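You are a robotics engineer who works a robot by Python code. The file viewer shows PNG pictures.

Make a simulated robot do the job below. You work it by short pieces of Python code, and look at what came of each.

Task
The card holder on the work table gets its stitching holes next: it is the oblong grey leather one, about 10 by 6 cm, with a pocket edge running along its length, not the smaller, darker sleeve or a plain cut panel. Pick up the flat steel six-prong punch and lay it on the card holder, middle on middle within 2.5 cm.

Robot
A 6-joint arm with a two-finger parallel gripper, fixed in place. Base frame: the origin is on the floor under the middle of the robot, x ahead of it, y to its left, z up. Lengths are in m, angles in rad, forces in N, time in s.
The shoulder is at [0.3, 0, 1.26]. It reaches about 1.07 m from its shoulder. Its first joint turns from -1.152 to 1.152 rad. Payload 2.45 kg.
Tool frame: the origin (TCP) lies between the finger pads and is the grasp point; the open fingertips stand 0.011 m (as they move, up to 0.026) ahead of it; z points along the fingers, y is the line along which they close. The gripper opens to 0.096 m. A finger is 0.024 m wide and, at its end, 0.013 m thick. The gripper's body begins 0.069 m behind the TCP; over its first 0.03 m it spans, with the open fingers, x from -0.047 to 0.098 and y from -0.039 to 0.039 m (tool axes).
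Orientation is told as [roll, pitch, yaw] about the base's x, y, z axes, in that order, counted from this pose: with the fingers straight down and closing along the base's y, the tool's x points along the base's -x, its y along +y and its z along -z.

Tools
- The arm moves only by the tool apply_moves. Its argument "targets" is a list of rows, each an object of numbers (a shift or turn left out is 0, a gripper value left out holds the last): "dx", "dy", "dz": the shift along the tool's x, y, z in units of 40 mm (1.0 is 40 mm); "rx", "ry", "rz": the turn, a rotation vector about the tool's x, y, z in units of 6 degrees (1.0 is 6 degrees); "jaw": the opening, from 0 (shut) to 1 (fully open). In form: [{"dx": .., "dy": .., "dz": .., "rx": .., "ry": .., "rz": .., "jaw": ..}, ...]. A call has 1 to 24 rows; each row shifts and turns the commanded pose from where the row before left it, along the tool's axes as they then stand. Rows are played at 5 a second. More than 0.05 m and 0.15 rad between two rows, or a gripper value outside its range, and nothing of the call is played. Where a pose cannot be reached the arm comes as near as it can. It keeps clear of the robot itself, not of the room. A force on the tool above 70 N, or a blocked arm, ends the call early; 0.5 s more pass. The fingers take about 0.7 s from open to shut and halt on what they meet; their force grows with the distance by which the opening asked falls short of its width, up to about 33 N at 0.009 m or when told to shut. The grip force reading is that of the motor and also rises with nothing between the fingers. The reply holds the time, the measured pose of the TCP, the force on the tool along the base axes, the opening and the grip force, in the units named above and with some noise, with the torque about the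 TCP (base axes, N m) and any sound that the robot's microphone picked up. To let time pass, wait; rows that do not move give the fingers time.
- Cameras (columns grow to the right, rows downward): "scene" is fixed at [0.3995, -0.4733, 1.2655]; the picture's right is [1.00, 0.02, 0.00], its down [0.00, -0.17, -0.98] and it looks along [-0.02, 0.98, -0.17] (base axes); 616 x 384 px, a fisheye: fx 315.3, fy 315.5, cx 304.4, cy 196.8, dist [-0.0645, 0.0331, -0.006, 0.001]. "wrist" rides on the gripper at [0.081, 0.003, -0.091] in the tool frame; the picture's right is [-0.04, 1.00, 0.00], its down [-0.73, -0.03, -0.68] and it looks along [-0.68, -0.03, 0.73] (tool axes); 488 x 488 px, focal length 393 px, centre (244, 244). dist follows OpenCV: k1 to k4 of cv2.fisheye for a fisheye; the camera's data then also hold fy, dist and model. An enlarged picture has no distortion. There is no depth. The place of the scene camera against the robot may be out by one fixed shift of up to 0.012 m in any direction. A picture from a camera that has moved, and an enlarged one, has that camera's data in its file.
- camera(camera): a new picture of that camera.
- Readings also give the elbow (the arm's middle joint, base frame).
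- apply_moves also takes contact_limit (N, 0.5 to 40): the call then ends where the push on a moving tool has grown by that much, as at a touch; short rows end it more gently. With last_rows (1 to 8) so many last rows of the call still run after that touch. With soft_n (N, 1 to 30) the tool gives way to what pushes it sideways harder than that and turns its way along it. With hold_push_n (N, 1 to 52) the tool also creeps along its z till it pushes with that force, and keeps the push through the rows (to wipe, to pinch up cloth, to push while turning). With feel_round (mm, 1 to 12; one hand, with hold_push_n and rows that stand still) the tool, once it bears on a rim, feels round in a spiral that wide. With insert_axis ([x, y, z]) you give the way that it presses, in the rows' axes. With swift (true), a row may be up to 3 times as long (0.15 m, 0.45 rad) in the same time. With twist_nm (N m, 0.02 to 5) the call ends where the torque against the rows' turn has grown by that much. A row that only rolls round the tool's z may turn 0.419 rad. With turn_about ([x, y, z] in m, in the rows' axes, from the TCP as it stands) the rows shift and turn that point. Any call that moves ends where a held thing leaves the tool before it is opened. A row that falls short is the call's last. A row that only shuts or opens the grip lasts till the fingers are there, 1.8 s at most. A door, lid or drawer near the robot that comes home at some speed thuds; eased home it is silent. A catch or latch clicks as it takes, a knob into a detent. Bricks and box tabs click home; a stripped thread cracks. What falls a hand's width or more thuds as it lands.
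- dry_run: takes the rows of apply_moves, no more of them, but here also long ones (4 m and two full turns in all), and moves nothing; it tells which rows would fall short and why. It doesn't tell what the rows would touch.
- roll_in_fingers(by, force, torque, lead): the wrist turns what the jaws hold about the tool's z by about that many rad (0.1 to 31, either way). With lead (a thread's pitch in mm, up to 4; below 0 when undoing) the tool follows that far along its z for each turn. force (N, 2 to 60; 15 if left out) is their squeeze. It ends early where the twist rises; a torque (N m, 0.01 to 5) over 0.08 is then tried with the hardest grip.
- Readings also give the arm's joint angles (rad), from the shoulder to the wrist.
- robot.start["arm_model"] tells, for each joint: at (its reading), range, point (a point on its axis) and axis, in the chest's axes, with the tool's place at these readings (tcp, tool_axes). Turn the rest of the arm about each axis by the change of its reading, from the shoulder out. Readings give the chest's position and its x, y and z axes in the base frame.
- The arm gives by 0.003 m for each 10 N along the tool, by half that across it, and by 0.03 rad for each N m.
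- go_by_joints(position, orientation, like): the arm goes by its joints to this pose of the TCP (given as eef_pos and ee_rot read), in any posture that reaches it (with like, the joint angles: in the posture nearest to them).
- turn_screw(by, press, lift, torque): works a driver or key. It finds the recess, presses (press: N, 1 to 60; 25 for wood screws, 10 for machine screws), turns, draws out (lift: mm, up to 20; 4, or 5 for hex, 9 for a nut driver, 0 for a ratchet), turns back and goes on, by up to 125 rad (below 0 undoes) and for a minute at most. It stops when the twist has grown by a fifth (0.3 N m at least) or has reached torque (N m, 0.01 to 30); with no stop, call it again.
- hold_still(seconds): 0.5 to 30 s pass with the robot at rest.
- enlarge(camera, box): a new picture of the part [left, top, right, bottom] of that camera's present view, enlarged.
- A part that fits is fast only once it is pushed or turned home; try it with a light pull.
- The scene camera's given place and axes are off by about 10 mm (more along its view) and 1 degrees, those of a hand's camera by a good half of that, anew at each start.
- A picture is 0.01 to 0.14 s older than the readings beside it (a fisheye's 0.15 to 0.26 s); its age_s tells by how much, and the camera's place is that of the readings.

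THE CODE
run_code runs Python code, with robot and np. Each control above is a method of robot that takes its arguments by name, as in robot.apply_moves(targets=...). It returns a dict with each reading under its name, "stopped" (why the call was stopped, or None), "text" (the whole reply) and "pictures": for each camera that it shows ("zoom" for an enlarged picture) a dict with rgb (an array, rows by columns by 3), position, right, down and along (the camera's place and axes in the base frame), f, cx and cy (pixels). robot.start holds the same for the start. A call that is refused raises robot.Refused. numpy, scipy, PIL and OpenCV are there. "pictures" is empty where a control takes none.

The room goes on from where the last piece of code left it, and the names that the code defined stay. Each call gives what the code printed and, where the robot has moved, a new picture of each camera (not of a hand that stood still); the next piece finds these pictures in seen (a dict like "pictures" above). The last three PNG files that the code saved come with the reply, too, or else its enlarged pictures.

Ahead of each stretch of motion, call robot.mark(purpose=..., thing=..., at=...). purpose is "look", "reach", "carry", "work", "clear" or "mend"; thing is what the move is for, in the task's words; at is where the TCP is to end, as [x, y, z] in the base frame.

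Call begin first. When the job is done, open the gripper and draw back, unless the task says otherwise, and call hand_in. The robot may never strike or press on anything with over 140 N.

Request:
begin()

```text
The code runs in /workdir/runs/start0.
time: 0.0
eef_pos: [0.4823, -0.1366, 0.729]
ee_rot: [-0.001, 0.0, 0.001]
force: [0.6, 0.3, 0.9]
moment: [-0.01, 0.02, -0.03]
opening: 0.096
finger_force: 0.0
joint angles: [0.648, -0.445, 0.0, 2.405, 0.0, -1.96, -0.648]
elbow: [0.1774, 0.0933, 0.8408]
chest position: [0.3017, 0.001, 1.2594]
chest axes: [[1.0, -0.0002, -0.0015], [0.0002, 1.0, -0.0001], [0.0015, 0.0001, 1.0]]
at 0 s; pictures: scene, wrist
```

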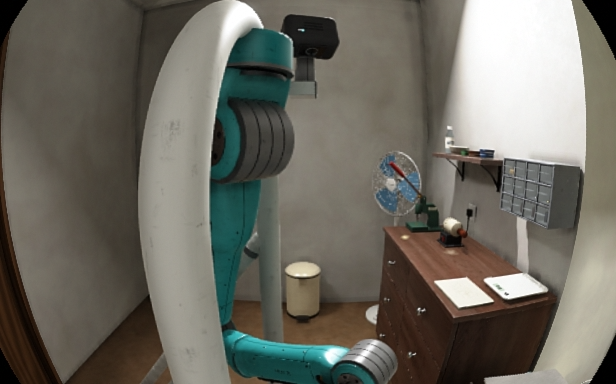

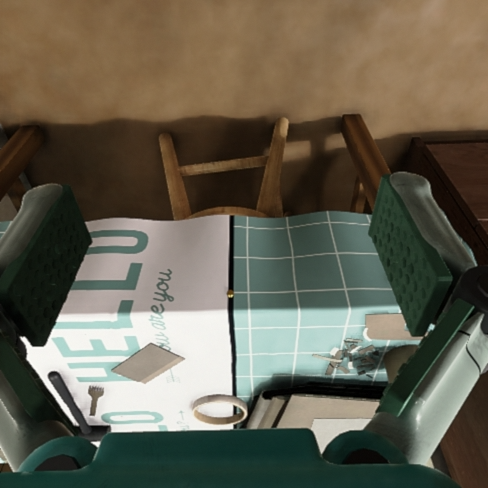

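```python
print(robot.start.keys())
for k,v in robot.start.items():
    if k!='pictures': print(k, v)
for c,p in robot.start['pictures'].items():
    print(c, {k:(v if k!='rgb' else v.shape) for k,v in p.items()})
from PIL import Image
r=robot.enlarge(camera='wrist', box=[20,290,260,488])
r2=robot.enlarge(camera='wrist', box=[230,290,470,488])
r3=robot.enlarge(camera='scene', box=[400,230,616,384])
```

```text
dict_keys(['stopped', 'text', 'time', 'eef_pos', 'ee_rot', 'force', 'moment', 'opening', 'finger_force', 'joint angles', 'elbow', 'chest position', 'chest axes', 'pictures', 'arm_model'])
stopped None
text time: 0.0
eef_pos: [0.4823, -0.1366, 0.729]
ee_rot: [-0.001, 0.0, 0.001]
force: [0.6, 0.3, 0.9]
moment: [-0.01, 0.02, -0.03]
opening: 0.096
finger_force: 0.0
joint angles: [0.648, -0.445, 0.0, 2.405, 0.0, -1.96, -0.648]
elbow: [0.1774, 0.0933, 0.8408]
chest position: [0.3017, 0.001, 1.2594]
chest axes: [[1.0, -0.0002, -0.0015], [0.0002, 1.0, -0.0001], [0.0015, 0.0001, 1.0]]
time 0.0
eef_pos [0.4823, -0.1366, 0.729]
ee_rot [-0.001, 0.0, 0.001]
force [0.6, 0.3, 0.9]
moment [-0.01, 0.02, -0.03]
opening 0.096
finger_force 0.0
joint angles [0.648, -0.445, 0.0, 2.405, 0.0, -1.96, -0.648]
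elbow [0.1774, 0.0933, 0.8408]
chest position [0.3017, 0.001, 1.2594]
chest axes [[1.0, -0.0002, -0.0015], [0.0002, 1.0, -0.0001], [0.0015, 0.0001, 1.0]]
arm_model {'at': [0.64682, -0.44471, 0.0, 2.40454, -0.0007, -1.95948, -0.64699], 'range': [[-1.11701, 1.11701], [-1.46608, 2.16421], [0.0, 0.0], [0.03491, 2.56563], [-2.86234, 2.86234], [-2.00713, 2.00713], [-3.00197, 3.00197]], 'point': [[-0.002, -0.0001, 0.1008], [-0.0018, -0.0001, 0.0008], [-0.0475, 0.0345, -0.1198], [-0.1245, 0.093, -0.4189], [-0.0188, 0.0132, -0.4089], [0.1793, -0.1365, -0.3067], [0.1794, -0.1366, -0.3767]], 'axis': [[0.0015, 0.0001, -1.0], [-0.6026, -0.798, -0.001], [0.0, 0.0, 0.0], [-0.6026, -0.798, -0.001], [0.7378, -0.5576, 0.3804], [-0.6028, -0.7979, -0.0003], [0.0015, -0.0007, -1.0]], 'slides': [False, False, False, False, False, False, False], 'tcp': [0.1796, -0.1367, -0.5283], 'tool_axes': [[-1.0, 0.0001, -0.0015], [0.0001, 1.0, -0.0007], [0.0015, -0.0007, -1.0]]}
scene {'position': array([ 0.3995, -0.4733,  1.2655]), 'right': array([0.9998, 0.018 , 0.    ]), 'down': array([ 0.0031, -0.1734, -0.9848]), 'along': array([-0.0177,  0.9847, -0.1735]), 'f': 315.3, 'cx': 304.4, 'cy': 196.8, 'fy': 315.5, 'dist': array([-0.0645,  0.0331, -0.006 ,  0.001 ]), 'model': 'fisheye', 'age_s': 0.187, 'rgb': (384, 616, 3)}
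wrist {'position': array([ 0.4008, -0.1344,  0.8197]), 'right': array([ 4.120e-02,  9.992e-01, -4.000e-04]), 'down': array([ 0.7349, -0.0299,  0.6774]), 'along': array([ 0.6769, -0.0283, -0.7356]), 'f': 393.2, 'cx': 244.0, 'cy': 244.0, 'age_s': 0.03, 'rgb': (488, 488, 3)}
at 0 s; pictures: 002_zoom.png, 003_zoom.png, 004_zoom.png
```

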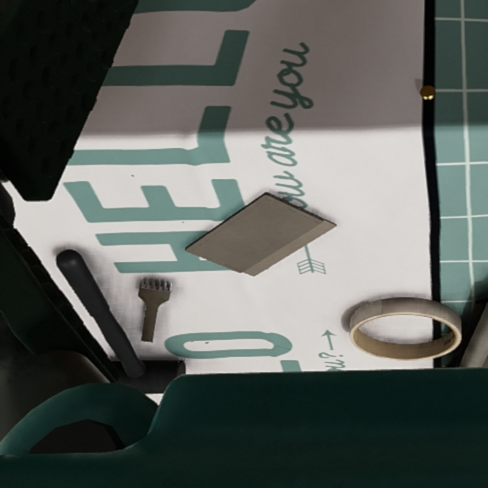

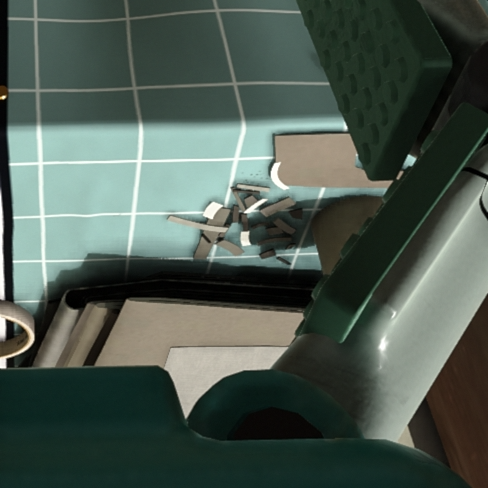

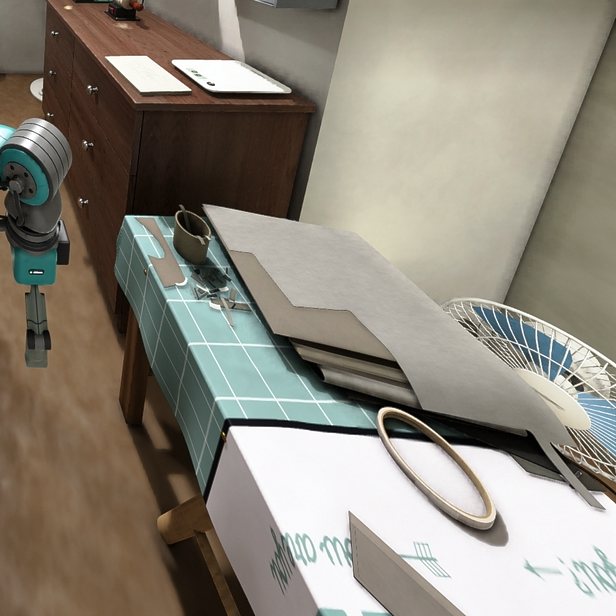

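```python
def info(p): print({k:(v if k!='rgb' else v.shape) for k,v in p.items()})
info(r['pictures']['zoom']); info(r3['pictures']['zoom'])
z1=robot.enlarge(camera='wrist', box=[55,360,135,440])['pictures']['zoom']; info(z1)
z2=robot.enlarge(camera='wrist', box=[105,320,195,410])['pictures']['zoom']; info(z2)
z3=robot.enlarge(camera='scene', box=[380,364,616,384])['pictures']['zoom']; info(z3)
```

```text
{'position': array([ 0.4008, -0.1344,  0.8197]), 'right': array([ 4.120e-02,  9.992e-01, -4.000e-04]), 'down': array([ 0.7349, -0.0299,  0.6774]), 'along': array([ 0.6769, -0.0283, -0.7356]), 'f': 799.4, 'cx': 455.5, 'cy': -8.1, 'age_s': 0.03, 'rgb': (488, 488, 3)}
{'position': array([ 0.3995, -0.4733,  1.2655]), 'right': array([0.9998, 0.018 , 0.    ]), 'down': array([ 0.0031, -0.1734, -0.9848]), 'along': array([-0.0177,  0.9847, -0.1735]), 'f': 302.7, 'cx': -33.5, 'cy': -33.5, 'age_s': 0.187, 'rgb': (616, 616, 3)}
{'position': array([ 0.4008, -0.1344,  0.8197]), 'right': array([ 4.120e-02,  9.992e-01, -4.000e-04]), 'down': array([ 0.7349, -0.0299,  0.6774]), 'along': array([ 0.6769, -0.0283, -0.7356]), 'f': 2398.3, 'cx': 1152.9, 'cy': -707.6, 'age_s': 0.03, 'rgb': (488, 488, 3)}
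{'position': array([ 0.4008, -0.1344,  0.8197]), 'right': array([ 4.120e-02,  9.992e-01, -4.000e-04]), 'down': array([ 0.7349, -0.0299,  0.6774]), 'along': array([ 0.6769, -0.0283, -0.7356]), 'f': 2131.8, 'cx': 753.7, 'cy': -412.1, 'age_s': 0.03, 'rgb': (488, 488, 3)}
{'position': array([ 0.3995, -0.4733,  1.2655]), 'right': array([0.9998, 0.018 , 0.    ]), 'down': array([ 0.0031, -0.1734, -0.9848]), 'along': array([-0.0177,  0.9847, -0.1735]), 'f': 329.9, 'cx': -91.7, 'cy': -91.7, 'age_s': 0.187, 'rgb': (616, 616, 3)}
at 0 s; pictures: 005_zoom.png, 006_zoom.png, 007_zoom.png
```

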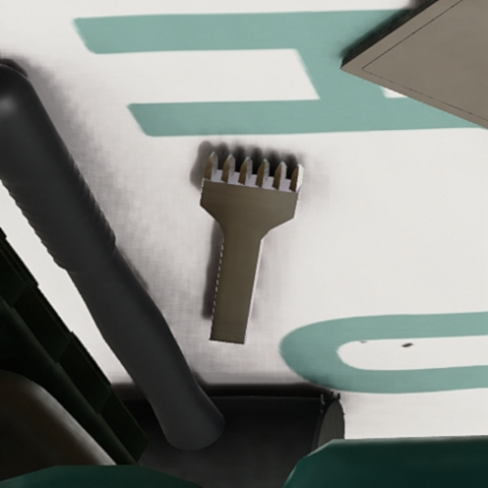

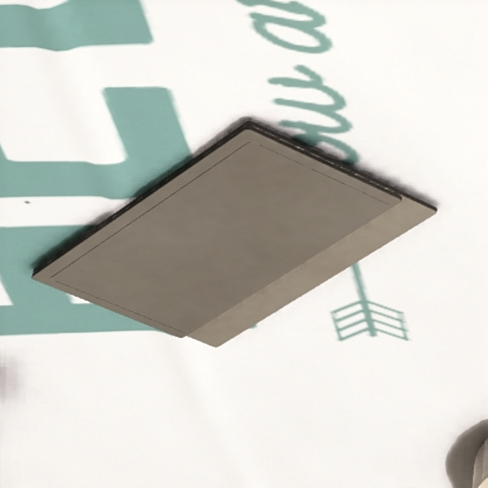

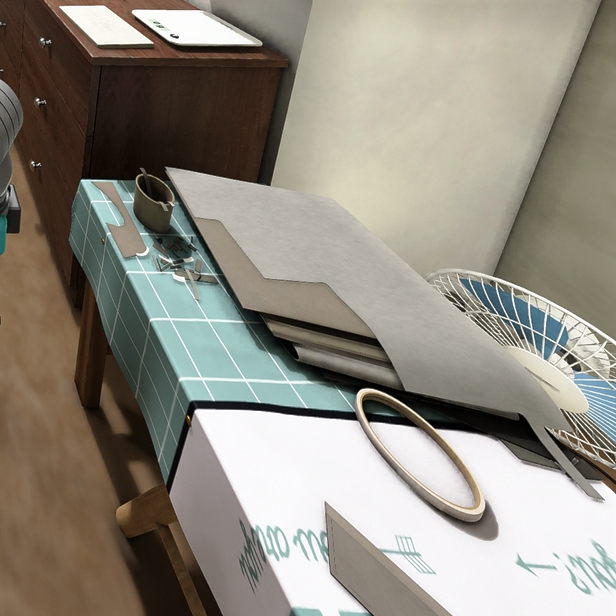

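```python
def ray(p,u,v):
    d=p['along']+p['right']*(u-p['cx'])/p['f']+p['down']*(v-p['cy'])/p['f']
    return np.array(p['position']),d/np.linalg.norm(d)
def tri(*rs):
    A=np.zeros((3,3));b=np.zeros(3)
    for o,d in rs:
        M=np.eye(3)-np.outer(d,d);A+=M;b+=M@o
    x=np.linalg.solve(A,b)
    return x,[float(np.linalg.norm(np.cross(x-o,d))) for o,d in rs]
def onz(p,u,v,z):
    o,d=ray(p,u,v);return o+d*(z-o[2])/d[2]
def proj(p,X):
    d=np.array(X)-p['position'];w=d@p['along']
    return np.array([p['cx']+p['f']*(d@p['right'])/w,p['cy']+p['f']*(d@p['down'])/w])
np.set_printoptions(precision=4,suppress=True)
W=r['pictures']['zoom'];S=r3['pictures']['zoom']
print('pin',tri(ray(W,428,93),ray(S,225,435)))
print('c1',tri(ray(z2,437,210),ray(S,349,511)))
print('c2',tri(ray(z2,248,125),ray(S,354,577)))
for z in (0.70,0.72,0.74,0.76):
    C=[onz(z2,*q,z) for q in [(32,278),(248,127),(437,211),(217,347)]]
    print(z,np.array(C),[np.linalg.norm(C[i]-C[(i+1)%4]) for i in range(4)])
    print('punch',[onz(z1,*q,z) for q in [(213,153),(301,166),(211,340),(244,343)]])
z4=robot.enlarge(camera='scene', box=[480,340,616,384])['pictures']['zoom']; info(z4)
z5=robot.enlarge(camera='scene', box=[300,200,616,384])['pictures']['zoom']; info(z5)
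```

```text
pin (array([ 0.7615, -0.16  ,  0.5223]), [0.007840066026771933, 0.007840066026771831])
c1 (array([ 0.8536, -0.2238,  0.5505]), [0.00701893497547229, 0.007018934975472022])
c2 (array([ 0.813 , -0.2611,  0.5522]), [0.006359472832828052, 0.006359472832828114])
0.7 [[ 0.6097 -0.2217  0.7   ]
 [ 0.5818 -0.1923  0.7   ]
 [ 0.598  -0.1757  0.7   ]
 [ 0.6256 -0.2048  0.7   ]] [np.float64(0.04052546117720935), np.float64(0.0232146653935298), np.float64(0.040056480931783996), np.float64(0.023188930195668978)]
punch [array([ 0.6255, -0.2391,  0.7   ]), array([ 0.6286, -0.2309,  0.7   ]), array([ 0.6681, -0.2525,  0.7   ]), array([ 0.6691, -0.249 ,  0.7   ])]
0.72 [[ 0.5748 -0.2071  0.72  ]
 [ 0.5515 -0.1826  0.72  ]
 [ 0.5651 -0.1688  0.72  ]
 [ 0.588  -0.193   0.72  ]] [np.float64(0.03375428971902896), np.float64(0.019335857474811334), np.float64(0.03336366874602231), np.float64(0.019314422226467915)]
punch [array([ 0.588 , -0.2216,  0.72  ]), array([ 0.5905, -0.2148,  0.72  ]), array([ 0.6235, -0.2328,  0.72  ]), array([ 0.6242, -0.2299,  0.72  ])]
0.74 [[ 0.5399 -0.1925  0.74  ]
 [ 0.5213 -0.1729  0.74  ]
 [ 0.5321 -0.1619  0.74  ]
 [ 0.5505 -0.1812  0.74  ]] [np.float64(0.026983118260848628), np.float64(0.015457049556092985), np.float64(0.02667085656026049), np.float64(0.015439914257266705)]
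punch [array([ 0.5504, -0.2041,  0.74  ]), array([ 0.5525, -0.1987,  0.74  ]), array([ 0.5788, -0.2131,  0.74  ]), array([ 0.5794, -0.2107,  0.74  ])]
0.76 [[ 0.505  -0.1779  0.76  ]
 [ 0.4911 -0.1633  0.76  ]
 [ 0.4992 -0.155   0.76  ]
 [ 0.5129 -0.1695  0.76  ]] [np.float64(0.020211946802668315), np.float64(0.011578241637374536), np.float64(0.01997804437449877), np.float64(0.011565406288065473)]
punch [array([ 0.5129, -0.1866,  0.76  ]), array([ 0.5144, -0.1825,  0.76  ]), array([ 0.5341, -0.1933,  0.76  ]), array([ 0.5346, -0.1916,  0.76  ])]
{'position': array([ 0.3995, -0.4733,  1.2655]), 'right': array([0.9998, 0.018 , 0.    ]), 'down': array([ 0.0031, -0.1734, -0.9848]), 'along': array([-0.0177,  0.9847, -0.1735]), 'f': 392.3, 'cx': -225.4, 'cy': -225.4, 'age_s': 0.187, 'rgb': (616, 616, 3)}
{'position': array([ 0.3995, -0.4733,  1.2655]), 'right': array([0.9998, 0.018 , 0.    ]), 'down': array([ 0.0031, -0.1734, -0.9848]), 'along': array([-0.0177,  0.9847, -0.1735]), 'f': 285.1, 'cx': 4.4, 'cy': 4.4, 'age_s': 0.187, 'rgb': (616, 616, 3)}
at 0 s; pictures: 008_zoom.png, 009_zoom.png
```

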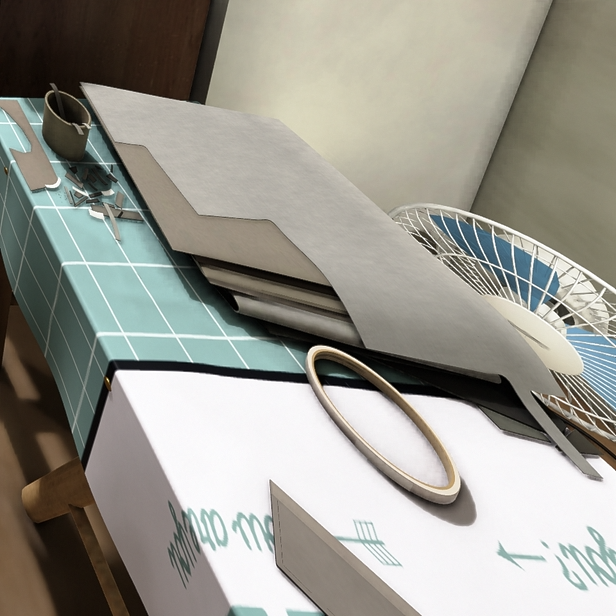

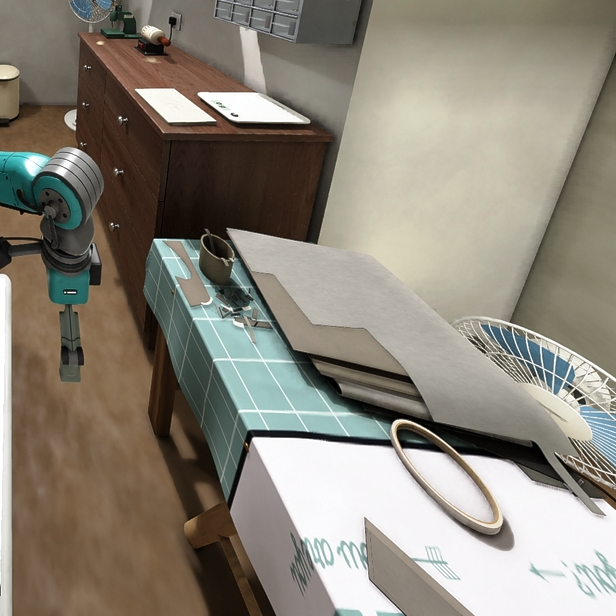

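```python
for z in (0.53,0.54,0.55,0.56):
    C=[onz(z2,*q,z) for q in [(32,278),(248,127),(437,211),(217,347)]]
    print(z,np.mean(C,0),[round(np.linalg.norm(C[i]-C[(i+1)%4]),4) for i in range(4)])
    P=[onz(z1,*q,z) for q in [(213,153),(301,166),(211,340),(244,343),(222,229),(262,237),(200,205),(295,217)]]
    print('punch',np.array(P))
    print('mallet',[onz(z1,*q,z+0.01) for q in [(10,100),(90,260),(195,420),(330,420)]])
from scipy.spatial.transform import Rotation as Rot
R0=np.diag([-1.,1,-1])
def Rof(rpy): return Rot.from_euler('xyz',rpy).as_matrix()@R0
def rpyof(R): return Rot.from_matrix(R@R0.T).as_euler('xyz')
def row(p,R,p2,R2,jaw=None):
    d=R.T@(np.array(p2)-np.array(p))/0.04
    w=Rot.from_matrix(R.T@R2).as_rotvec()/np.radians(6)
    o=dict(dx=float(d[0]),dy=float(d[1]),dz=float(d[2]),rx=float(w[0]),ry=float(w[1]),rz=float(w[2]))
    if jaw is not None:o['jaw']=float(jaw)
    return o
p0=np.array(robot.start['eef_pos']);Rs=Rof(robot.start['ee_rot'])
for t in (0,15,25,35):
    R2=Rof([0,-np.radians(t),-0.3])
    print(t,robot.dry_run(targets=[row(p0,Rs,[0.96,-0.38,0.56],R2)])['text'])
```

```text
0.53 [ 0.892  -0.2898  0.53  ] [np.float64(0.0981), np.float64(0.0562), np.float64(0.0969), np.float64(0.0561)]
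punch [[ 0.9447 -0.3878  0.53  ]
 [ 0.9521 -0.368   0.53  ]
 [ 1.0478 -0.4203  0.53  ]
 [ 1.0501 -0.4118  0.53  ]
 [ 0.984  -0.3976  0.53  ]
 [ 0.9887 -0.3886  0.53  ]
 [ 0.971  -0.3992  0.53  ]
 [ 0.9783 -0.377   0.53  ]]
mallet [array([ 0.8996, -0.4181,  0.54  ]), array([ 0.9789, -0.4269,  0.54  ]), array([ 1.0756, -0.4305,  0.54  ]), array([ 1.0771, -0.3928,  0.54  ])]
0.54 [ 0.8751 -0.2844  0.54  ] [np.float64(0.0947), np.float64(0.0542), np.float64(0.0936), np.float64(0.0542)]
punch [[ 0.926  -0.379   0.54  ]
 [ 0.933  -0.36    0.54  ]
 [ 1.0255 -0.4104  0.54  ]
 [ 1.0277 -0.4022  0.54  ]
 [ 0.9638 -0.3885  0.54  ]
 [ 0.9684 -0.3798  0.54  ]
 [ 0.9513 -0.3901  0.54  ]
 [ 0.9584 -0.3687  0.54  ]]
mallet [array([ 0.8818, -0.4079,  0.55  ]), array([ 0.9582, -0.4164,  0.55  ]), array([ 1.0515, -0.4199,  0.55  ]), array([ 1.053 , -0.3836,  0.55  ])]
0.55 [ 0.8581 -0.2791  0.55  ] [np.float64(0.0913), np.float64(0.0523), np.float64(0.0903), np.float64(0.0522)]
punch [[ 0.9072 -0.3703  0.55  ]
 [ 0.914  -0.3519  0.55  ]
 [ 1.0032 -0.4006  0.55  ]
 [ 1.0052 -0.3926  0.55  ]
 [ 0.9437 -0.3794  0.55  ]
 [ 0.9481 -0.3711  0.55  ]
 [ 0.9316 -0.381   0.55  ]
 [ 0.9384 -0.3603  0.55  ]]
mallet [array([ 0.864 , -0.3978,  0.56  ]), array([ 0.9376, -0.4059,  0.56  ]), array([ 1.0274, -0.4094,  0.56  ]), array([ 1.0288, -0.3743,  0.56  ])]
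0.56 [ 0.8411 -0.2737  0.56  ] [np.float64(0.0879), np.float64(0.0504), np.float64(0.0869), np.float64(0.0503)]
punch [[ 0.8884 -0.3615  0.56  ]
 [ 0.895  -0.3438  0.56  ]
 [ 0.9808 -0.3907  0.56  ]
 [ 0.9828 -0.3831  0.56  ]
 [ 0.9236 -0.3703  0.56  ]
 [ 0.9278 -0.3623  0.56  ]
 [ 0.9119 -0.3718  0.56  ]
 [ 0.9185 -0.3519  0.56  ]]
mallet [array([ 0.8461, -0.3877,  0.57  ]), array([ 0.9169, -0.3955,  0.57  ]), array([ 1.0032, -0.3988,  0.57  ]), array([ 1.0046, -0.3651,  0.57  ])]
0 would fall short: row 1 (row 1: the arm is stretched; short by 0.056 m and 0.017 rad; no clear posture reaches the last pose from here)
15 would fall short: row 1 (row 1: the arm is stretched; short by 0.013 m and 0.0 rad; no clear posture reaches the last pose from here)
25 every row is in reach
35 every row is in reach
at 0 s; pictures: scene, wrist
```

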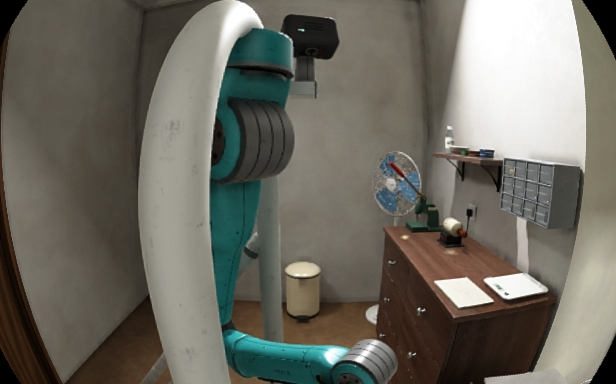

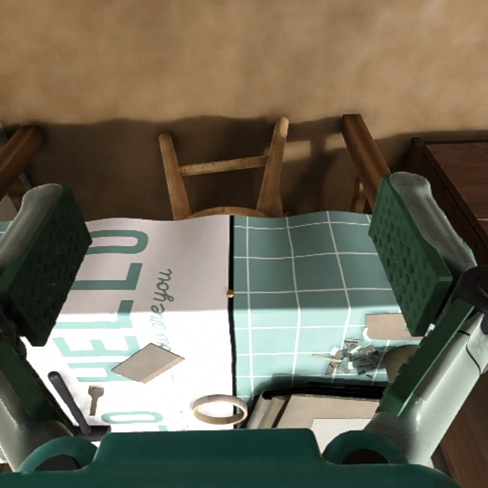

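```python
from scipy.spatial.transform import Slerp
cmd=dict(p=p0.copy(),R=Rs.copy(),jaw=1.0)
def path_rows(p2,R2,jaw=None,n=None,step=0.04,via=None):
    p,R,j=cmd['p'],cmd['R'],cmd['jaw']
    p2=np.array(p2,float)
    ang=np.linalg.norm(Rot.from_matrix(R.T@R2).as_rotvec())
    ctrl=[p]+[np.array(v,float) for v in (via or [])]+[p2]
    def bez(s):
        c=list(ctrl)
        while len(c)>1:c=[a*(1-s)+b*s for a,b in zip(c,c[1:])]
        return c[0]
    ss=np.linspace(0,1,200);pts=np.array([bez(s) for s in ss]);L=np.r_[0,np.cumsum(np.linalg.norm(np.diff(pts,axis=0),axis=1))]
    if n is None:n=int(min(24,max(2,np.ceil(1.5*L[-1]/step),np.ceil(1.5*ang/0.12))))
    sl=Slerp([0,1],Rot.from_matrix([R,R2]));rows=[];pp,RR=p,R
    for i in range(1,n+1):
        t=i/n;s=min(1,3*t*t-2*t**3)
        q=bez(np.interp(s*L[-1],L,ss)) if L[-1]>1e-6 else p2;Q=sl(s).as_matrix()
        rows.append(row(pp,RR,q,Q,None if jaw is None else j+(jaw-j)*s));pp,RR=q,Q
    return rows
def go(p2,R2,jaw=None,n=None,step=0.04,via=None,**kw):
    rows=path_rows(p2,R2,jaw,n,step,via)
    d=robot.dry_run(targets=rows)['text']
    if 'every row is in reach' not in d:
        print('NOT MOVED',d);return None
    o=robot.apply_moves(targets=rows,**kw)
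    print(o['text'])
    if o['stopped']: cmd['p']=np.array(o['eef_pos']);cmd['R']=Rof(o['ee_rot'])
    else: cmd['p']=np.array(p2,float);cmd['R']=R2
    if jaw is not None:cmd['jaw']=jaw
    return o
tgt=[0.875,-0.345,0.655]
robot.mark(purpose='reach',thing='flat steel six-prong punch',at=tgt)
o1=go(tgt,Rof([0,-np.radians(14),-0.35]))
```

```text
time: 3.9
eef_pos: [0.8736, -0.3485, 0.6539]
ee_rot: [-0.006, -0.24, -0.347]
force: [0.9, 0.2, -0.5]
moment: [0.0, -0.01, -0.05]
opening: 0.096
finger_force: 0.0
joint angles: [0.56, 0.422, 0.0, 1.257, 0.047, -1.44, -0.213]
elbow: [0.484, -0.1164, 0.8715]
joints allow a turn about the tool's z of: [3.142, -2.793]
chest position: [0.3028, -0.0, 1.2587]
chest axes: [[1.0, 0.0, -0.0018], [0.0, 1.0, 0.0004], [0.0018, -0.0004, 1.0]]
at 4 s; pictures: scene, wrist
```

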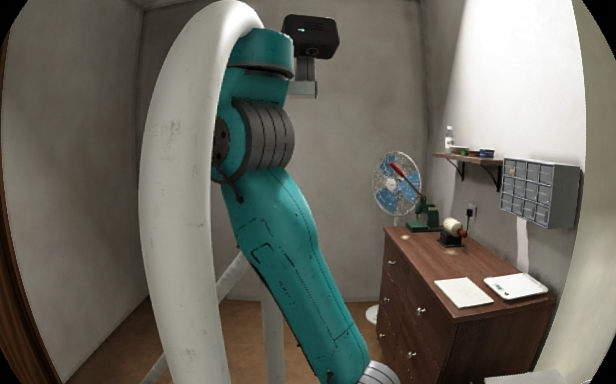

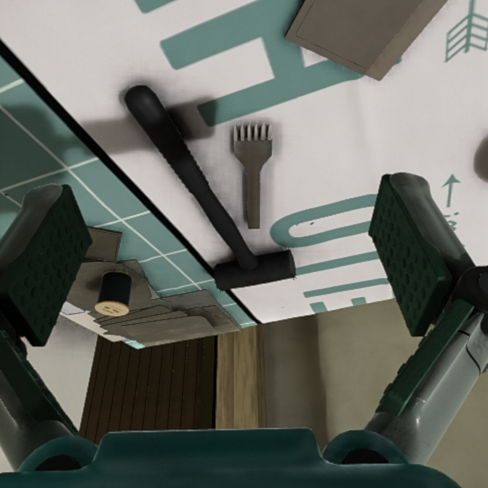

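```python
B=seen['wrist'];info(B)
b1=robot.enlarge(camera='wrist', box=[185,110,325,250])['pictures']['zoom']
b2=robot.enlarge(camera='wrist', box=[270,0,488,218])['pictures']['zoom']
b3=robot.enlarge(camera='wrist', box=[50,190,240,380])['pictures']['zoom']
```

```text
{'position': array([ 0.7807, -0.3093,  0.7233]), 'right': array([0.3754, 0.9268, 0.0057]), 'down': array([ 0.5101, -0.2117,  0.8337]), 'along': array([ 0.7738, -0.3101, -0.5522]), 'f': 393.2, 'cx': 244.0, 'cy': 244.0, 'age_s': 0.027, 'rgb': (488, 488, 3)}
at 4 s; pictures: 018_zoom.png, 019_zoom.png, 020_zoom.png
```

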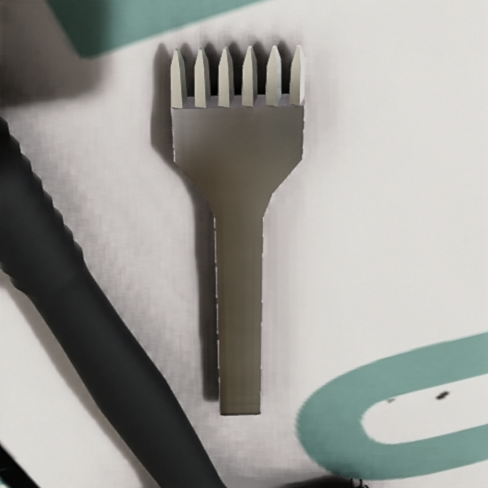

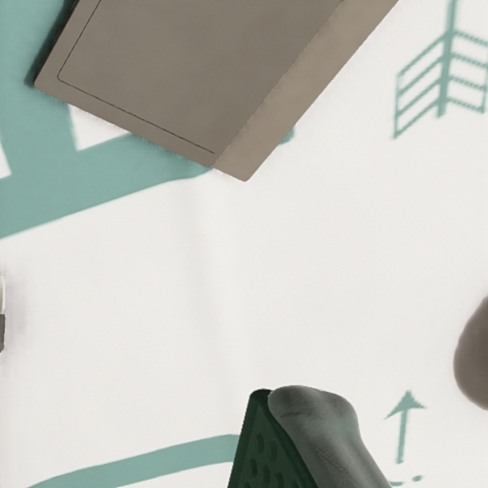

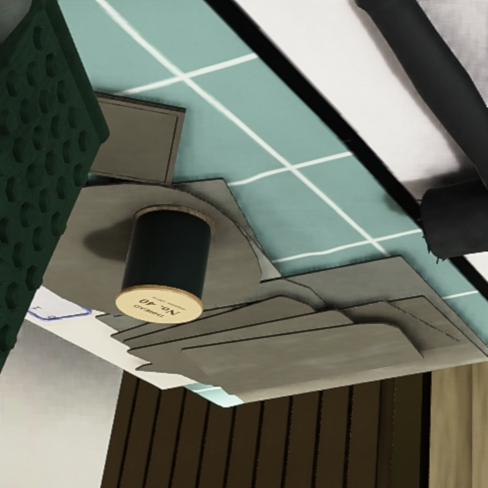

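```python
pairs={'speck':((z1,407,345),(b1,442,396)),'speck2':((z1,363,342),(b1,391,400)),'Hcorner':((z1,147,135),(b1,83,57)),
'endL':((z1,210.5,341),(b1,220.5,415)),'endR':((z1,244,344),(b1,260,414)),
'neckL':((z1,222.5,230),(b1,215,217)),'neckR':((z1,262,238),(b1,264,217)),
'shL':((z1,200,205),(b1,175,162)),'shR':((z1,295,218),(b1,303,158)),
'headL':((z1,203,180),(b1,172,108)),'headR':((z1,299,193),(b1,304,105)),
'tip1':((z1,213,153),(b1,176,49)),'tip6':((z1,301,165),(b1,299,45)),
'cardA':((z2,32,278),(b2,34,86)),'cardD':((z2,217,347),(b2,245,181)),'pocket':((z2,183,337),(b2,211,167)),'stitch':((z2,52,279),(b2,57,77)),
'arrow':((z2,340,340),(b2,394,138))}
T={}
for k,(a,b) in pairs.items():
    x,e=tri(ray(*a),ray(*b));T[k]=x;print(k,x,round(e[0],4))
```

```text
speck [ 1.0177 -0.3522  0.5476] 0.0027
speck2 [ 1.015  -0.3628  0.5477] 0.0027
Hcorner [ 0.9114 -0.3859  0.5434] 0.0029
endL [ 1.0017 -0.3972  0.5518] 0.0026
endR [ 1.004  -0.3891  0.552 ] 0.0028
neckL [ 0.9477 -0.3775  0.5493] 0.0032
neckR [ 0.9498 -0.3686  0.5506] 0.0029
shL [ 0.932  -0.3781  0.5505] 0.0027
shR [ 0.9379 -0.3571  0.5517] 0.0027
headL [ 0.9214 -0.3742  0.5498] 0.0028
headR [ 0.928  -0.3536  0.5505] 0.0028
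tip1 [ 0.9118 -0.3694  0.5483] 0.0028
tip6 [ 0.9177 -0.3507  0.5489] 0.0026
cardA [ 0.8757 -0.3298  0.5488] 0.0028
cardD [ 0.9134 -0.2925  0.5486] 0.0026
pocket [ 0.9063 -0.2993  0.5495] 0.0029
stitch [ 0.8755 -0.3248  0.5493] 0.0026
arrow [ 0.9165 -0.2615  0.546 ] 0.0027
at 4 s; pictures: none, as the robot has not moved
```

```python
fL=robot.enlarge(camera='wrist', box=[0,170,180,350])['pictures']['zoom']
fR=robot.enlarge(camera='wrist', box=[308,165,488,345])['pictures']['zoom']
sB=robot.enlarge(camera='scene', box=[300,250,616,384])['pictures']['zoom']
Rb=Rof(o1['ee_rot']);pb=np.array(o1['eef_pos'])
for x in (0.012,-0.012):
    print(proj(fL,pb+Rb@[x,-0.048,0.011]),proj(fR,pb+Rb@[x,0.048,0.011]))
print(Rb.T@(B['position']-pb),Rb.T@B['right'],Rb.T@B['down'],Rb.T@B['along'])
```

```text
[227.2474  53.6668] [227.9143  39.3984]
[284.7924 205.1607] [187.479 196.738]
[ 0.0813  0.0047 -0.0914] [-0.0381  0.9992 -0.0025] [-0.7341 -0.0297 -0.6785] [-0.678  -0.0241  0.7346]
at 4 s; pictures: 021_zoom.png, 022_zoom.png, 023_zoom.png
```

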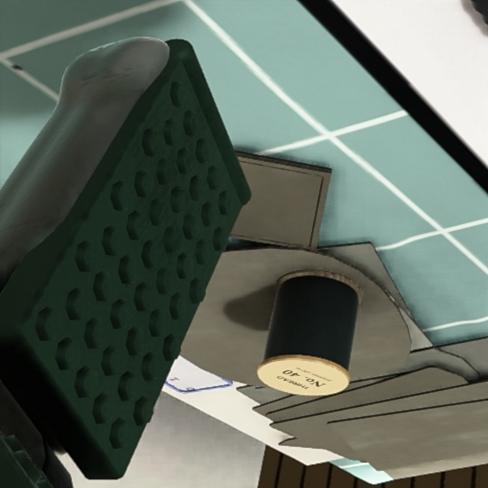

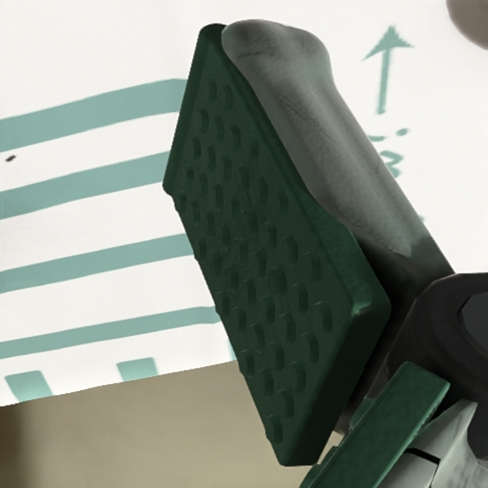

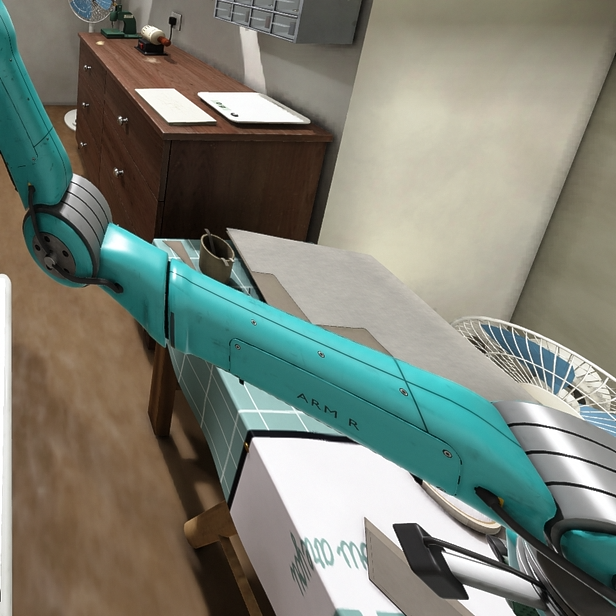

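```python
from scipy.optimize import least_squares
import cv2
A=robot.start['pictures']['wrist']
def camR(p):
    M=np.c_[p['right'],p['down'],p['along']];u,s,v=np.linalg.svd(M);return u@v
# nominal hand-eye
Rtc=Rot.from_matrix([Rs.T@camR(A),Rb.T@camR(B)]).mean().as_matrix();ttc=np.array([0.0812,0.003,-0.091])
print(Rs.T@(A['position']-p0),Rtc)
def corr(p,h):
    M=camR(p);q=dict(p);M2=M@Rot.from_rotvec(h[:3]).as_matrix()
    q['position']=p['position']+M@h[3:6];q['right'],q['down'],q['along']=M2.T;return q
def intool(p):
    q=dict(p);q['position']=ttc;q['right'],q['down'],q['along']=Rtc.T;return q
def toolpose(p):
    R=camR(p)@Rtc.T;return p['position']-R@ttc,R
fp=[((188,42),(203,27)),((251,199),(163,187)),((121,478),(280,465)),((18,338),(360,312))]
def ortho(p,z,x0,x1,y0,y1,res=0.0005):
    xs=np.arange(x1,x0,-res);ys=np.arange(y1,y0,-res)
    X,Y=np.meshgrid(xs,ys,indexing='ij');D=np.stack([X,Y,np.full_like(X,z)],-1)-p['position']
    w=D@p['along'];u=p['cx']+p['f']*(D@p['right'])/w-0.5;v=p['cy']+p['f']*(D@p['down'])/w-0.5
    return cv2.remap(p['rgb'],u.astype('f4'),v.astype('f4'),cv2.INTER_CUBIC)
pairs['Hc2']=((z1,127,105),(B,197,108));pairs['Hc3']=((z1,94,53),(B,175,70));pairs['Hc4']=((z1,73,19),(B,160,42));pairs['Hc5']=((z1,296,49),(B,262,37))
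tablepts=['speck','speck2','Hcorner','arrow','Hc2','Hc3','Hc4','Hc5']
def fit(pairs,tablepts):
    ks=list(pairs)
    def res(x):
        h=x[:6];zt=x[6];F=x[7:19].reshape(4,3);P=x[19:].reshape(-1,3);o=[h[:3]/0.008,h[3:]/0.004]
        for f,(a,b) in zip(F,fp):
            o+= [(proj(corr(intool(fL),h),f*[1,-1,1])-a)/3,(proj(corr(intool(fR),h),f)-b)/3,[(f[1]-0.048)/0.0007]]
        o+=[[(F[0,0]+F[1,0])/0.001,(F[2,0]+F[3,0])/0.002,(F[0,2]-F[1,2])/0.0007,(F[0,2]-0.011)/0.0015,(F[1,0]-F[2,0])/0.001]]
        for k,X in zip(ks,P):
            for p,u,v in pairs[k]: o.append((proj(corr(p,h),X)-[u,v])/p['f']/0.002)
            if k in tablepts:o.append([(X[2]-zt)/0.0005])
        return np.concatenate(o)
    x0=np.r_[np.zeros(6),0.546,np.array([[.011,.048,.011],[-.011,.048,.011],[-.011,.048,-.027],[.011,.048,-.027]]).ravel(),np.ravel([tri(*[ray(*a) for a in pairs[k]])[0] for k in ks])]
    s=least_squares(res,x0,x_scale=0.001);x=s.x
    print('cost',s.cost,'h',x[:6],'zt',x[6]);print(x[7:19].reshape(4,3))
    print('sd',np.sqrt(np.diag(np.linalg.inv(s.jac.T@s.jac)))[:7])
    P=dict(zip(ks,x[19:].reshape(-1,3)))
    for k in ks:print(k,P[k],np.round(tri(*[ray(corr(p,x[:6]),u,v) for p,u,v in pairs[k]])[1],4))
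    return x[:6],x[6],P
h,zt,P=fit(pairs,tablepts)
C=[onz(corr(z2,h),*q,zt+0.003) for q in [(32,278),(248,127),(437,211),(217,347)]]
print('card',np.array(C),np.mean(C,0),[round(np.linalg.norm(C[i]-C[(i+1)%4]),4) for i in range(4)])
Sv=[onz(corr(fL,h),*q,zt+0.003) for q in [(236,153),(332,172),(317,250),(229,238)]];print('other',np.array(Sv),[round(np.linalg.norm(Sv[i]-Sv[(i+1)%4]),4) for i in range(4)])
Image.fromarray(np.hstack([ortho(corr(A,h),zt,0.78,1.1,-0.62,-0.2,0.0007),ortho(corr(B,h),zt,0.78,1.1,-0.62,-0.2,0.0007)])).save('o.png')
```

```text
[ 0.0815  0.0022 -0.0907] [[-0.0402 -0.7345 -0.6774]
 [ 0.9992 -0.0305 -0.0261]
 [-0.0015 -0.6779  0.7351]]
cost 7.49905858328851 h [-0.0095  0.0132  0.001   0.0036  0.0003  0.0026] zt 0.5441277916514509
[[ 0.0118  0.0475  0.0107]
 [-0.0119  0.0475  0.0104]
 [-0.0111  0.0486 -0.031 ]
 [ 0.0119  0.0486 -0.0318]]
sd [0.0024 0.0017 0.0018 0.0002 0.0011 0.0015 0.0024]
speck [ 1.0337 -0.346   0.5441] [0.0003 0.0003]
speck2 [ 1.0309 -0.3569  0.5442] [0.0003 0.0003]
Hcorner [ 0.9185 -0.3784  0.5441] [0.0001 0.0001]
endL [ 1.0131 -0.3907  0.5506] [0. 0.]
endR [ 1.0164 -0.3829  0.5503] [0.0002 0.0002]
neckL [ 0.9568 -0.3704  0.5488] [0.0005 0.0005]
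neckR [ 0.9594 -0.3618  0.5496] [0.0002 0.0002]
shL [ 0.9402 -0.3712  0.5503] [0. 0.]
shR [ 0.9474 -0.3505  0.5506] [0. 0.]
headL [ 0.9294 -0.3673  0.5496] [0. 0.]
headR [ 0.9371 -0.3469  0.5495] [0. 0.]
tip1 [ 0.9197 -0.3625  0.548 ] [0. 0.]
tip6 [ 0.9264 -0.3441  0.5479] [0.0002 0.0002]
cardA [ 0.8836 -0.3233  0.5478] [0.0001 0.0001]
cardD [ 0.9229 -0.2855  0.5467] [0.0001 0.0001]
pocket [ 0.9156 -0.2923  0.5478] [0.0001 0.0001]
stitch [ 0.8834 -0.3184  0.5482] [0.0002 0.0002]
arrow [ 0.9262 -0.2539  0.5441] [0.0001 0.0001]
Hc2 [ 0.9048 -0.3789  0.5441] [0. 0.]
Hc3 [ 0.8807 -0.3786  0.5441] [0.0002 0.0002]
Hc4 [ 0.8657 -0.3779  0.5442] [0.0001 0.0001]
Hc5 [ 0.8811 -0.3333  0.5441] [0. 0.]
card [[ 0.8849 -0.3237  0.5471]
 [ 0.8205 -0.2571  0.5471]
 [ 0.8586 -0.2191  0.5471]
 [ 0.9223 -0.2852  0.5471]] [ 0.8716 -0.2712  0.5471] [np.float64(0.0926), np.float64(0.0538), np.float64(0.0918), np.float64(0.0537)]
other [[ 0.9676 -0.5041  0.5471]
 [ 0.9857 -0.4852  0.5471]
 [ 1.0207 -0.5164  0.5471]
 [ 1.0038 -0.5371  0.5471]] [np.float64(0.0262), np.float64(0.0469), np.float64(0.0268), np.float64(0.049)]
at 4 s; pictures: o.png
```

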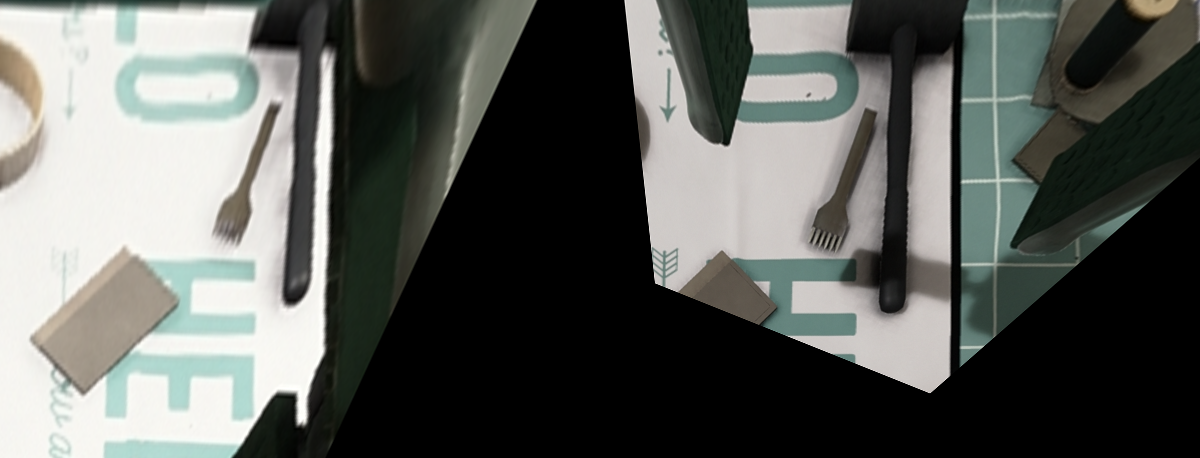

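```python
b4=robot.enlarge(camera='wrist', box=[105,78,325,298])['pictures']['zoom']
def crop(p,box,s):
    q=dict(p);l,t,r_,b=box
    q['rgb']=np.array(Image.fromarray(p['rgb']).crop(box).resize(((r_-l)*s,(b-t)*s),Image.LANCZOS));q['f']=p['f']*s;q['cx']=(p['cx']-l)*s;q['cy']=(p['cy']-t)*s;return q
def gam(a,g=0.6):return (255*(a/255.)**g).astype('u1')
Wc=crop(W,(40,235,200,395),5);b4c=crop(b4,(0,0,488,488),2)
Image.fromarray(gam(Wc['rgb'])).save('a.png');Image.fromarray(gam(b4c['rgb'])).save('b.png')
```

```text
at 4 s; pictures: a.png, b.png
```

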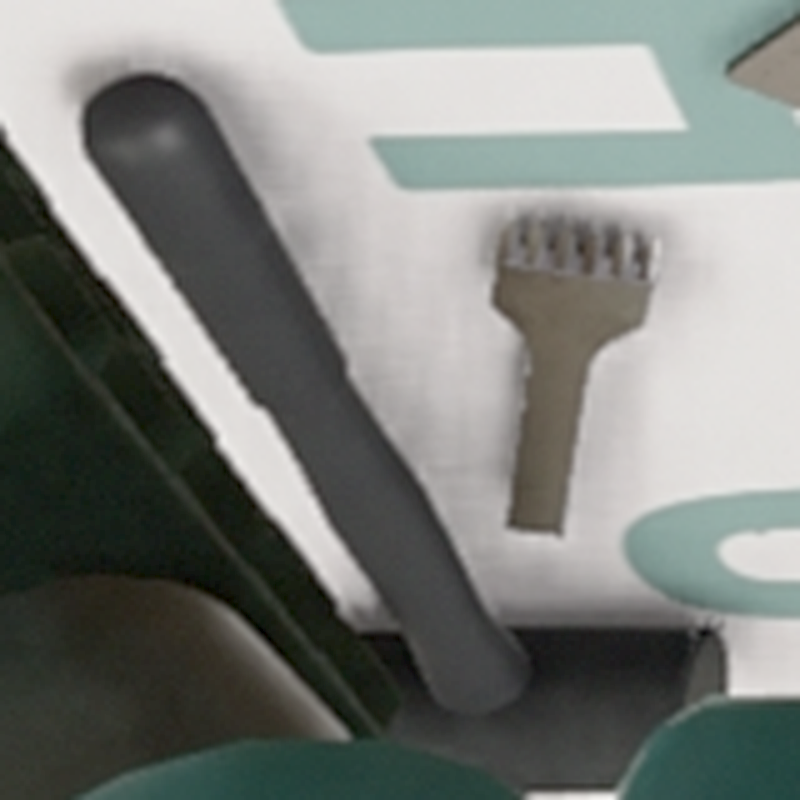

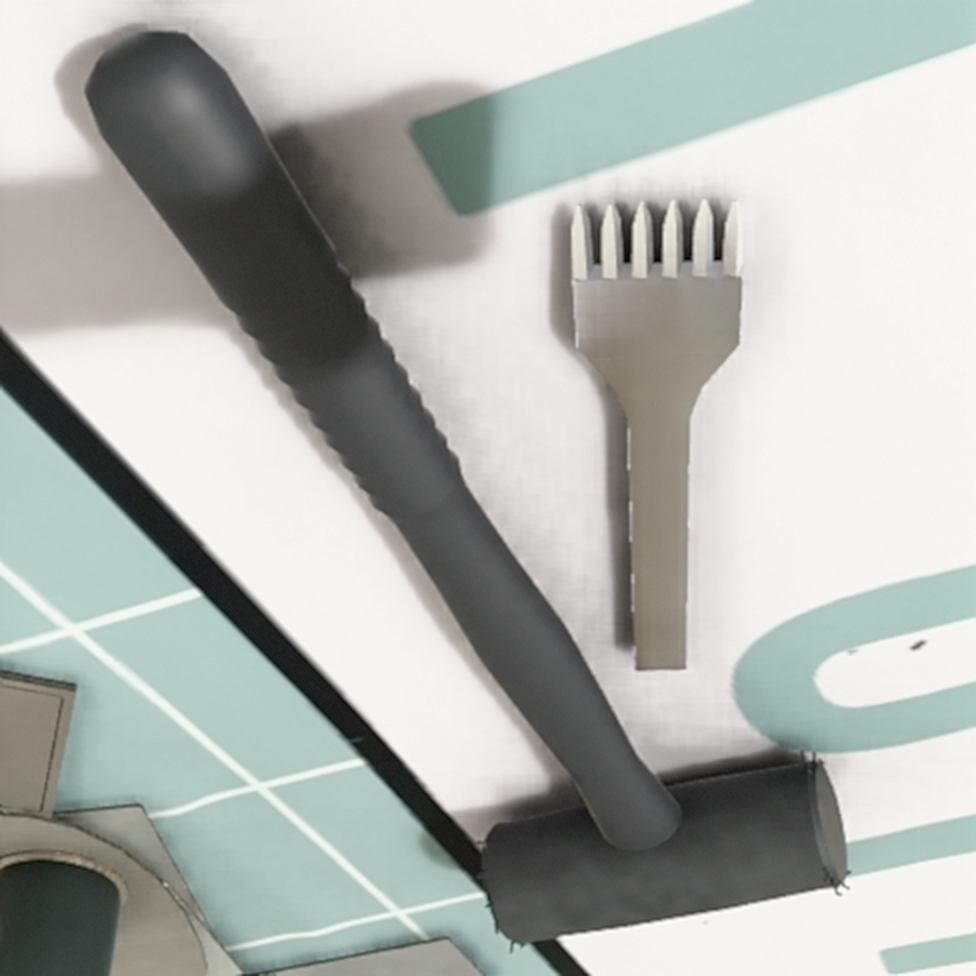

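```python
tip=(P['tip1']+P['tip6'])/2;end=(P['endL']+P['endR'])/2
ax=end-tip;ax[2]=0;Lp=np.linalg.norm(ax);ax/=Lp;lat=np.array([-ax[1],ax[0],0]);yaw=np.arctan2(ax[1],ax[0]);print(tip,end,Lp,yaw)
def pf(X):return np.array([(X-tip)@ax,(X-tip)@lat,X[2]-zt])
for nm,a,b,w in [('butt',(147,135),(160,100),146),('step',(305,388),(424,494),90),('bulge',(378,508),(520,636),84),('joint',(478,675),(637,815),80)]:
    X,e=tri(ray(corr(Wc,h),*a),ray(corr(b4c,h),*b));print(nm,X,pf(X),round(e[0],4),'dia',w/b4c['f']*((X-B['position'])@B['along']))
g=tip+ax*0.046
for t in (16,18,20,22,24,26):
    R2=Rof([0,-np.radians(t),yaw])
    low=np.array([g[0],g[1],zt-0.004]);tcp=low-R2@[0.012,0,0.025]
    print(t,tcp,robot.dry_run(targets=[row(cmd['p'],cmd['R'],tcp,R2)])['text'])
```

```text
[ 0.923  -0.3533  0.548 ] [ 1.0148 -0.3868  0.5505] 0.09765648445990109 -0.3498832438886393
butt [ 0.8838 -0.3985  0.5538] [-0.0213 -0.0559  0.0096] 0.0003 dia 0.016832538256195795
step [ 0.9543 -0.4009  0.555 ] [ 0.0457 -0.034   0.0109] 0.0002 dia 0.01319160901900255
bulge [ 0.9883 -0.4008  0.5574] [ 0.0776 -0.0222  0.0133] 0.0002 dia 0.01351301985351855
joint [ 1.0456 -0.4029  0.559 ] [ 0.1321 -0.0046  0.0149] 0.0001 dia 0.014893433321515891
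16 [ 0.9706 -0.3707  0.5675] would fall short: row 1 (row 1: the arm is stretched; short by 0.009 m and 0.0 rad; no clear posture reaches the last pose from here)
18 [ 0.9697 -0.3703  0.5676] would fall short: row 1 (row 1: the arm is stretched; short by 0.004 m and 0.0 rad; no clear posture reaches the last pose from here)
20 [ 0.9688 -0.37    0.5677] every row is in reach
22 [ 0.9679 -0.3697  0.5678] every row is in reach
24 [ 0.967  -0.3694  0.5678] every row is in reach
26 [ 0.9661 -0.369   0.5679] every row is in reach
at 4 s; pictures: scene, wrist
```

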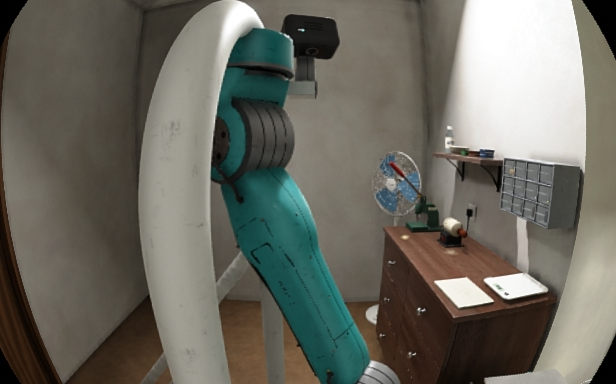

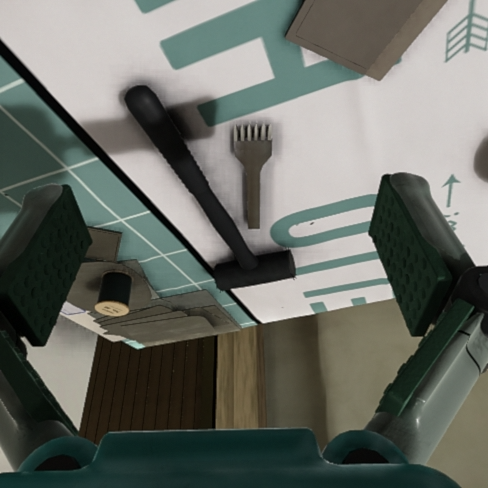

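```python
b5=robot.enlarge(camera='wrist', box=[65,205,145,285])['pictures']['zoom']
print('bound',np.linalg.norm(onz(corr(fL,h),55,120,zt+.003)-Sv[1]))
Image.fromarray(gam(crop(b5,(0,0,488,488),2)['rgb'],0.8)).save('a.png')
Image.fromarray(gam(ortho(z4,0.548,0.75,1.25,-0.35,0.05,0.0006),0.8)).save('b.png')
```

```text
bound 0.0718526904140022
at 4 s; pictures: a.png, b.png
```

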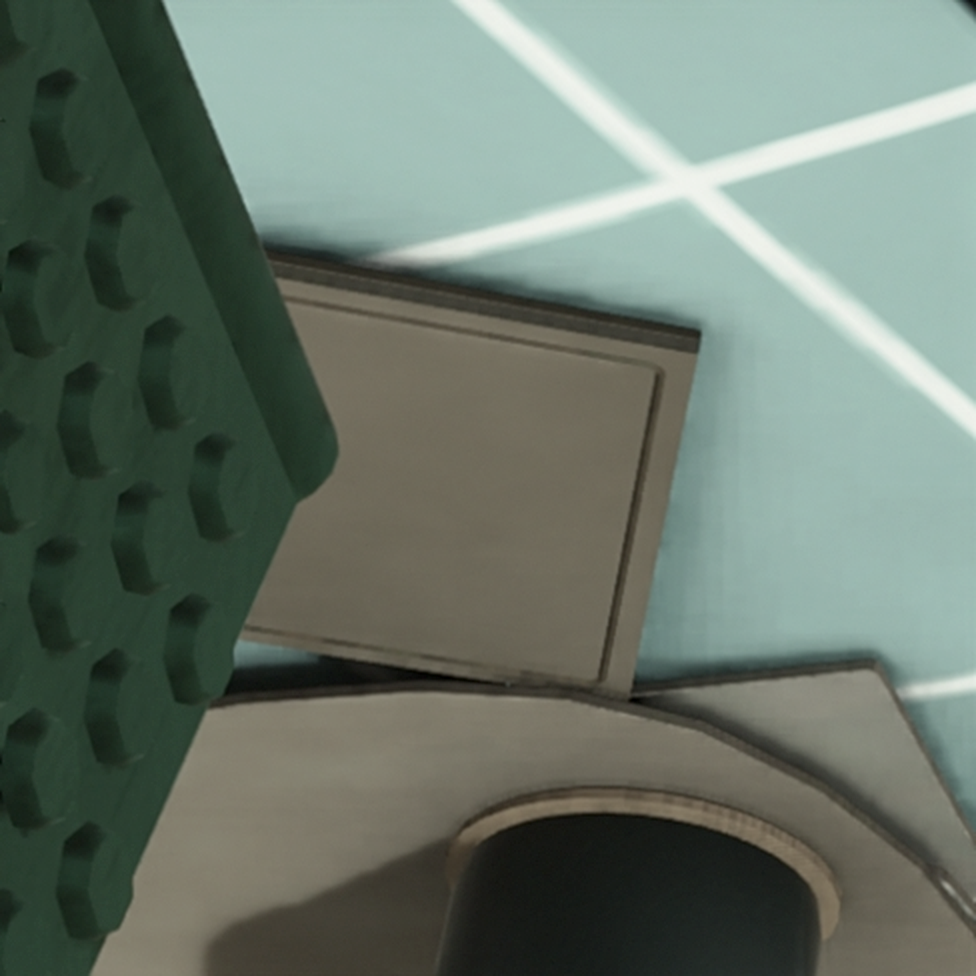

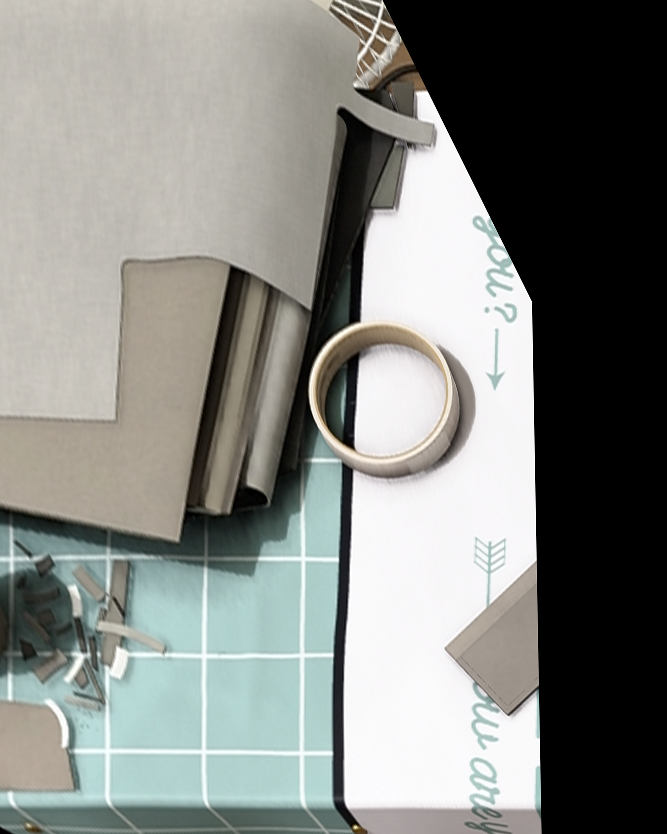

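```python
Rg=Rof([0,-np.radians(22),yaw])
low=tip+ax*0.041+lat*0.001;low[2]=zt+0.0007
pg=low-Rg@[0.012,0,0.025]
pre=pg-Rg[:,2]*0.033
print(pg,pre)
robot.mark(purpose='reach',thing='flat steel six-prong punch',at=pre.tolist())
o2=go(pre,Rg,jaw=0.19,n=8)
```

```text
[ 0.9635 -0.367   0.5725] [ 0.9519 -0.3628  0.6031]
time: 6.8
eef_pos: [0.9501, -0.3642, 0.6056]
ee_rot: [-0.004, -0.384, -0.349]
force: [0.4, 0.1, 0.0]
moment: [-0.03, 0.01, -0.01]
opening: 0.018
finger_force: 0.1
joint angles: [0.531, 0.572, 0.0, 0.857, 0.075, -1.051, -0.208]
elbow: [0.5384, -0.1387, 0.9084]
joints allow a turn about the tool's z of: [3.142, -2.793]
chest position: [0.3029, -0.0, 1.2587]
chest axes: [[1.0, 0.0, -0.0019], [0.0, 1.0, 0.0004], [0.0019, -0.0004, 1.0]]
at 7 s; pictures: scene, wrist
```

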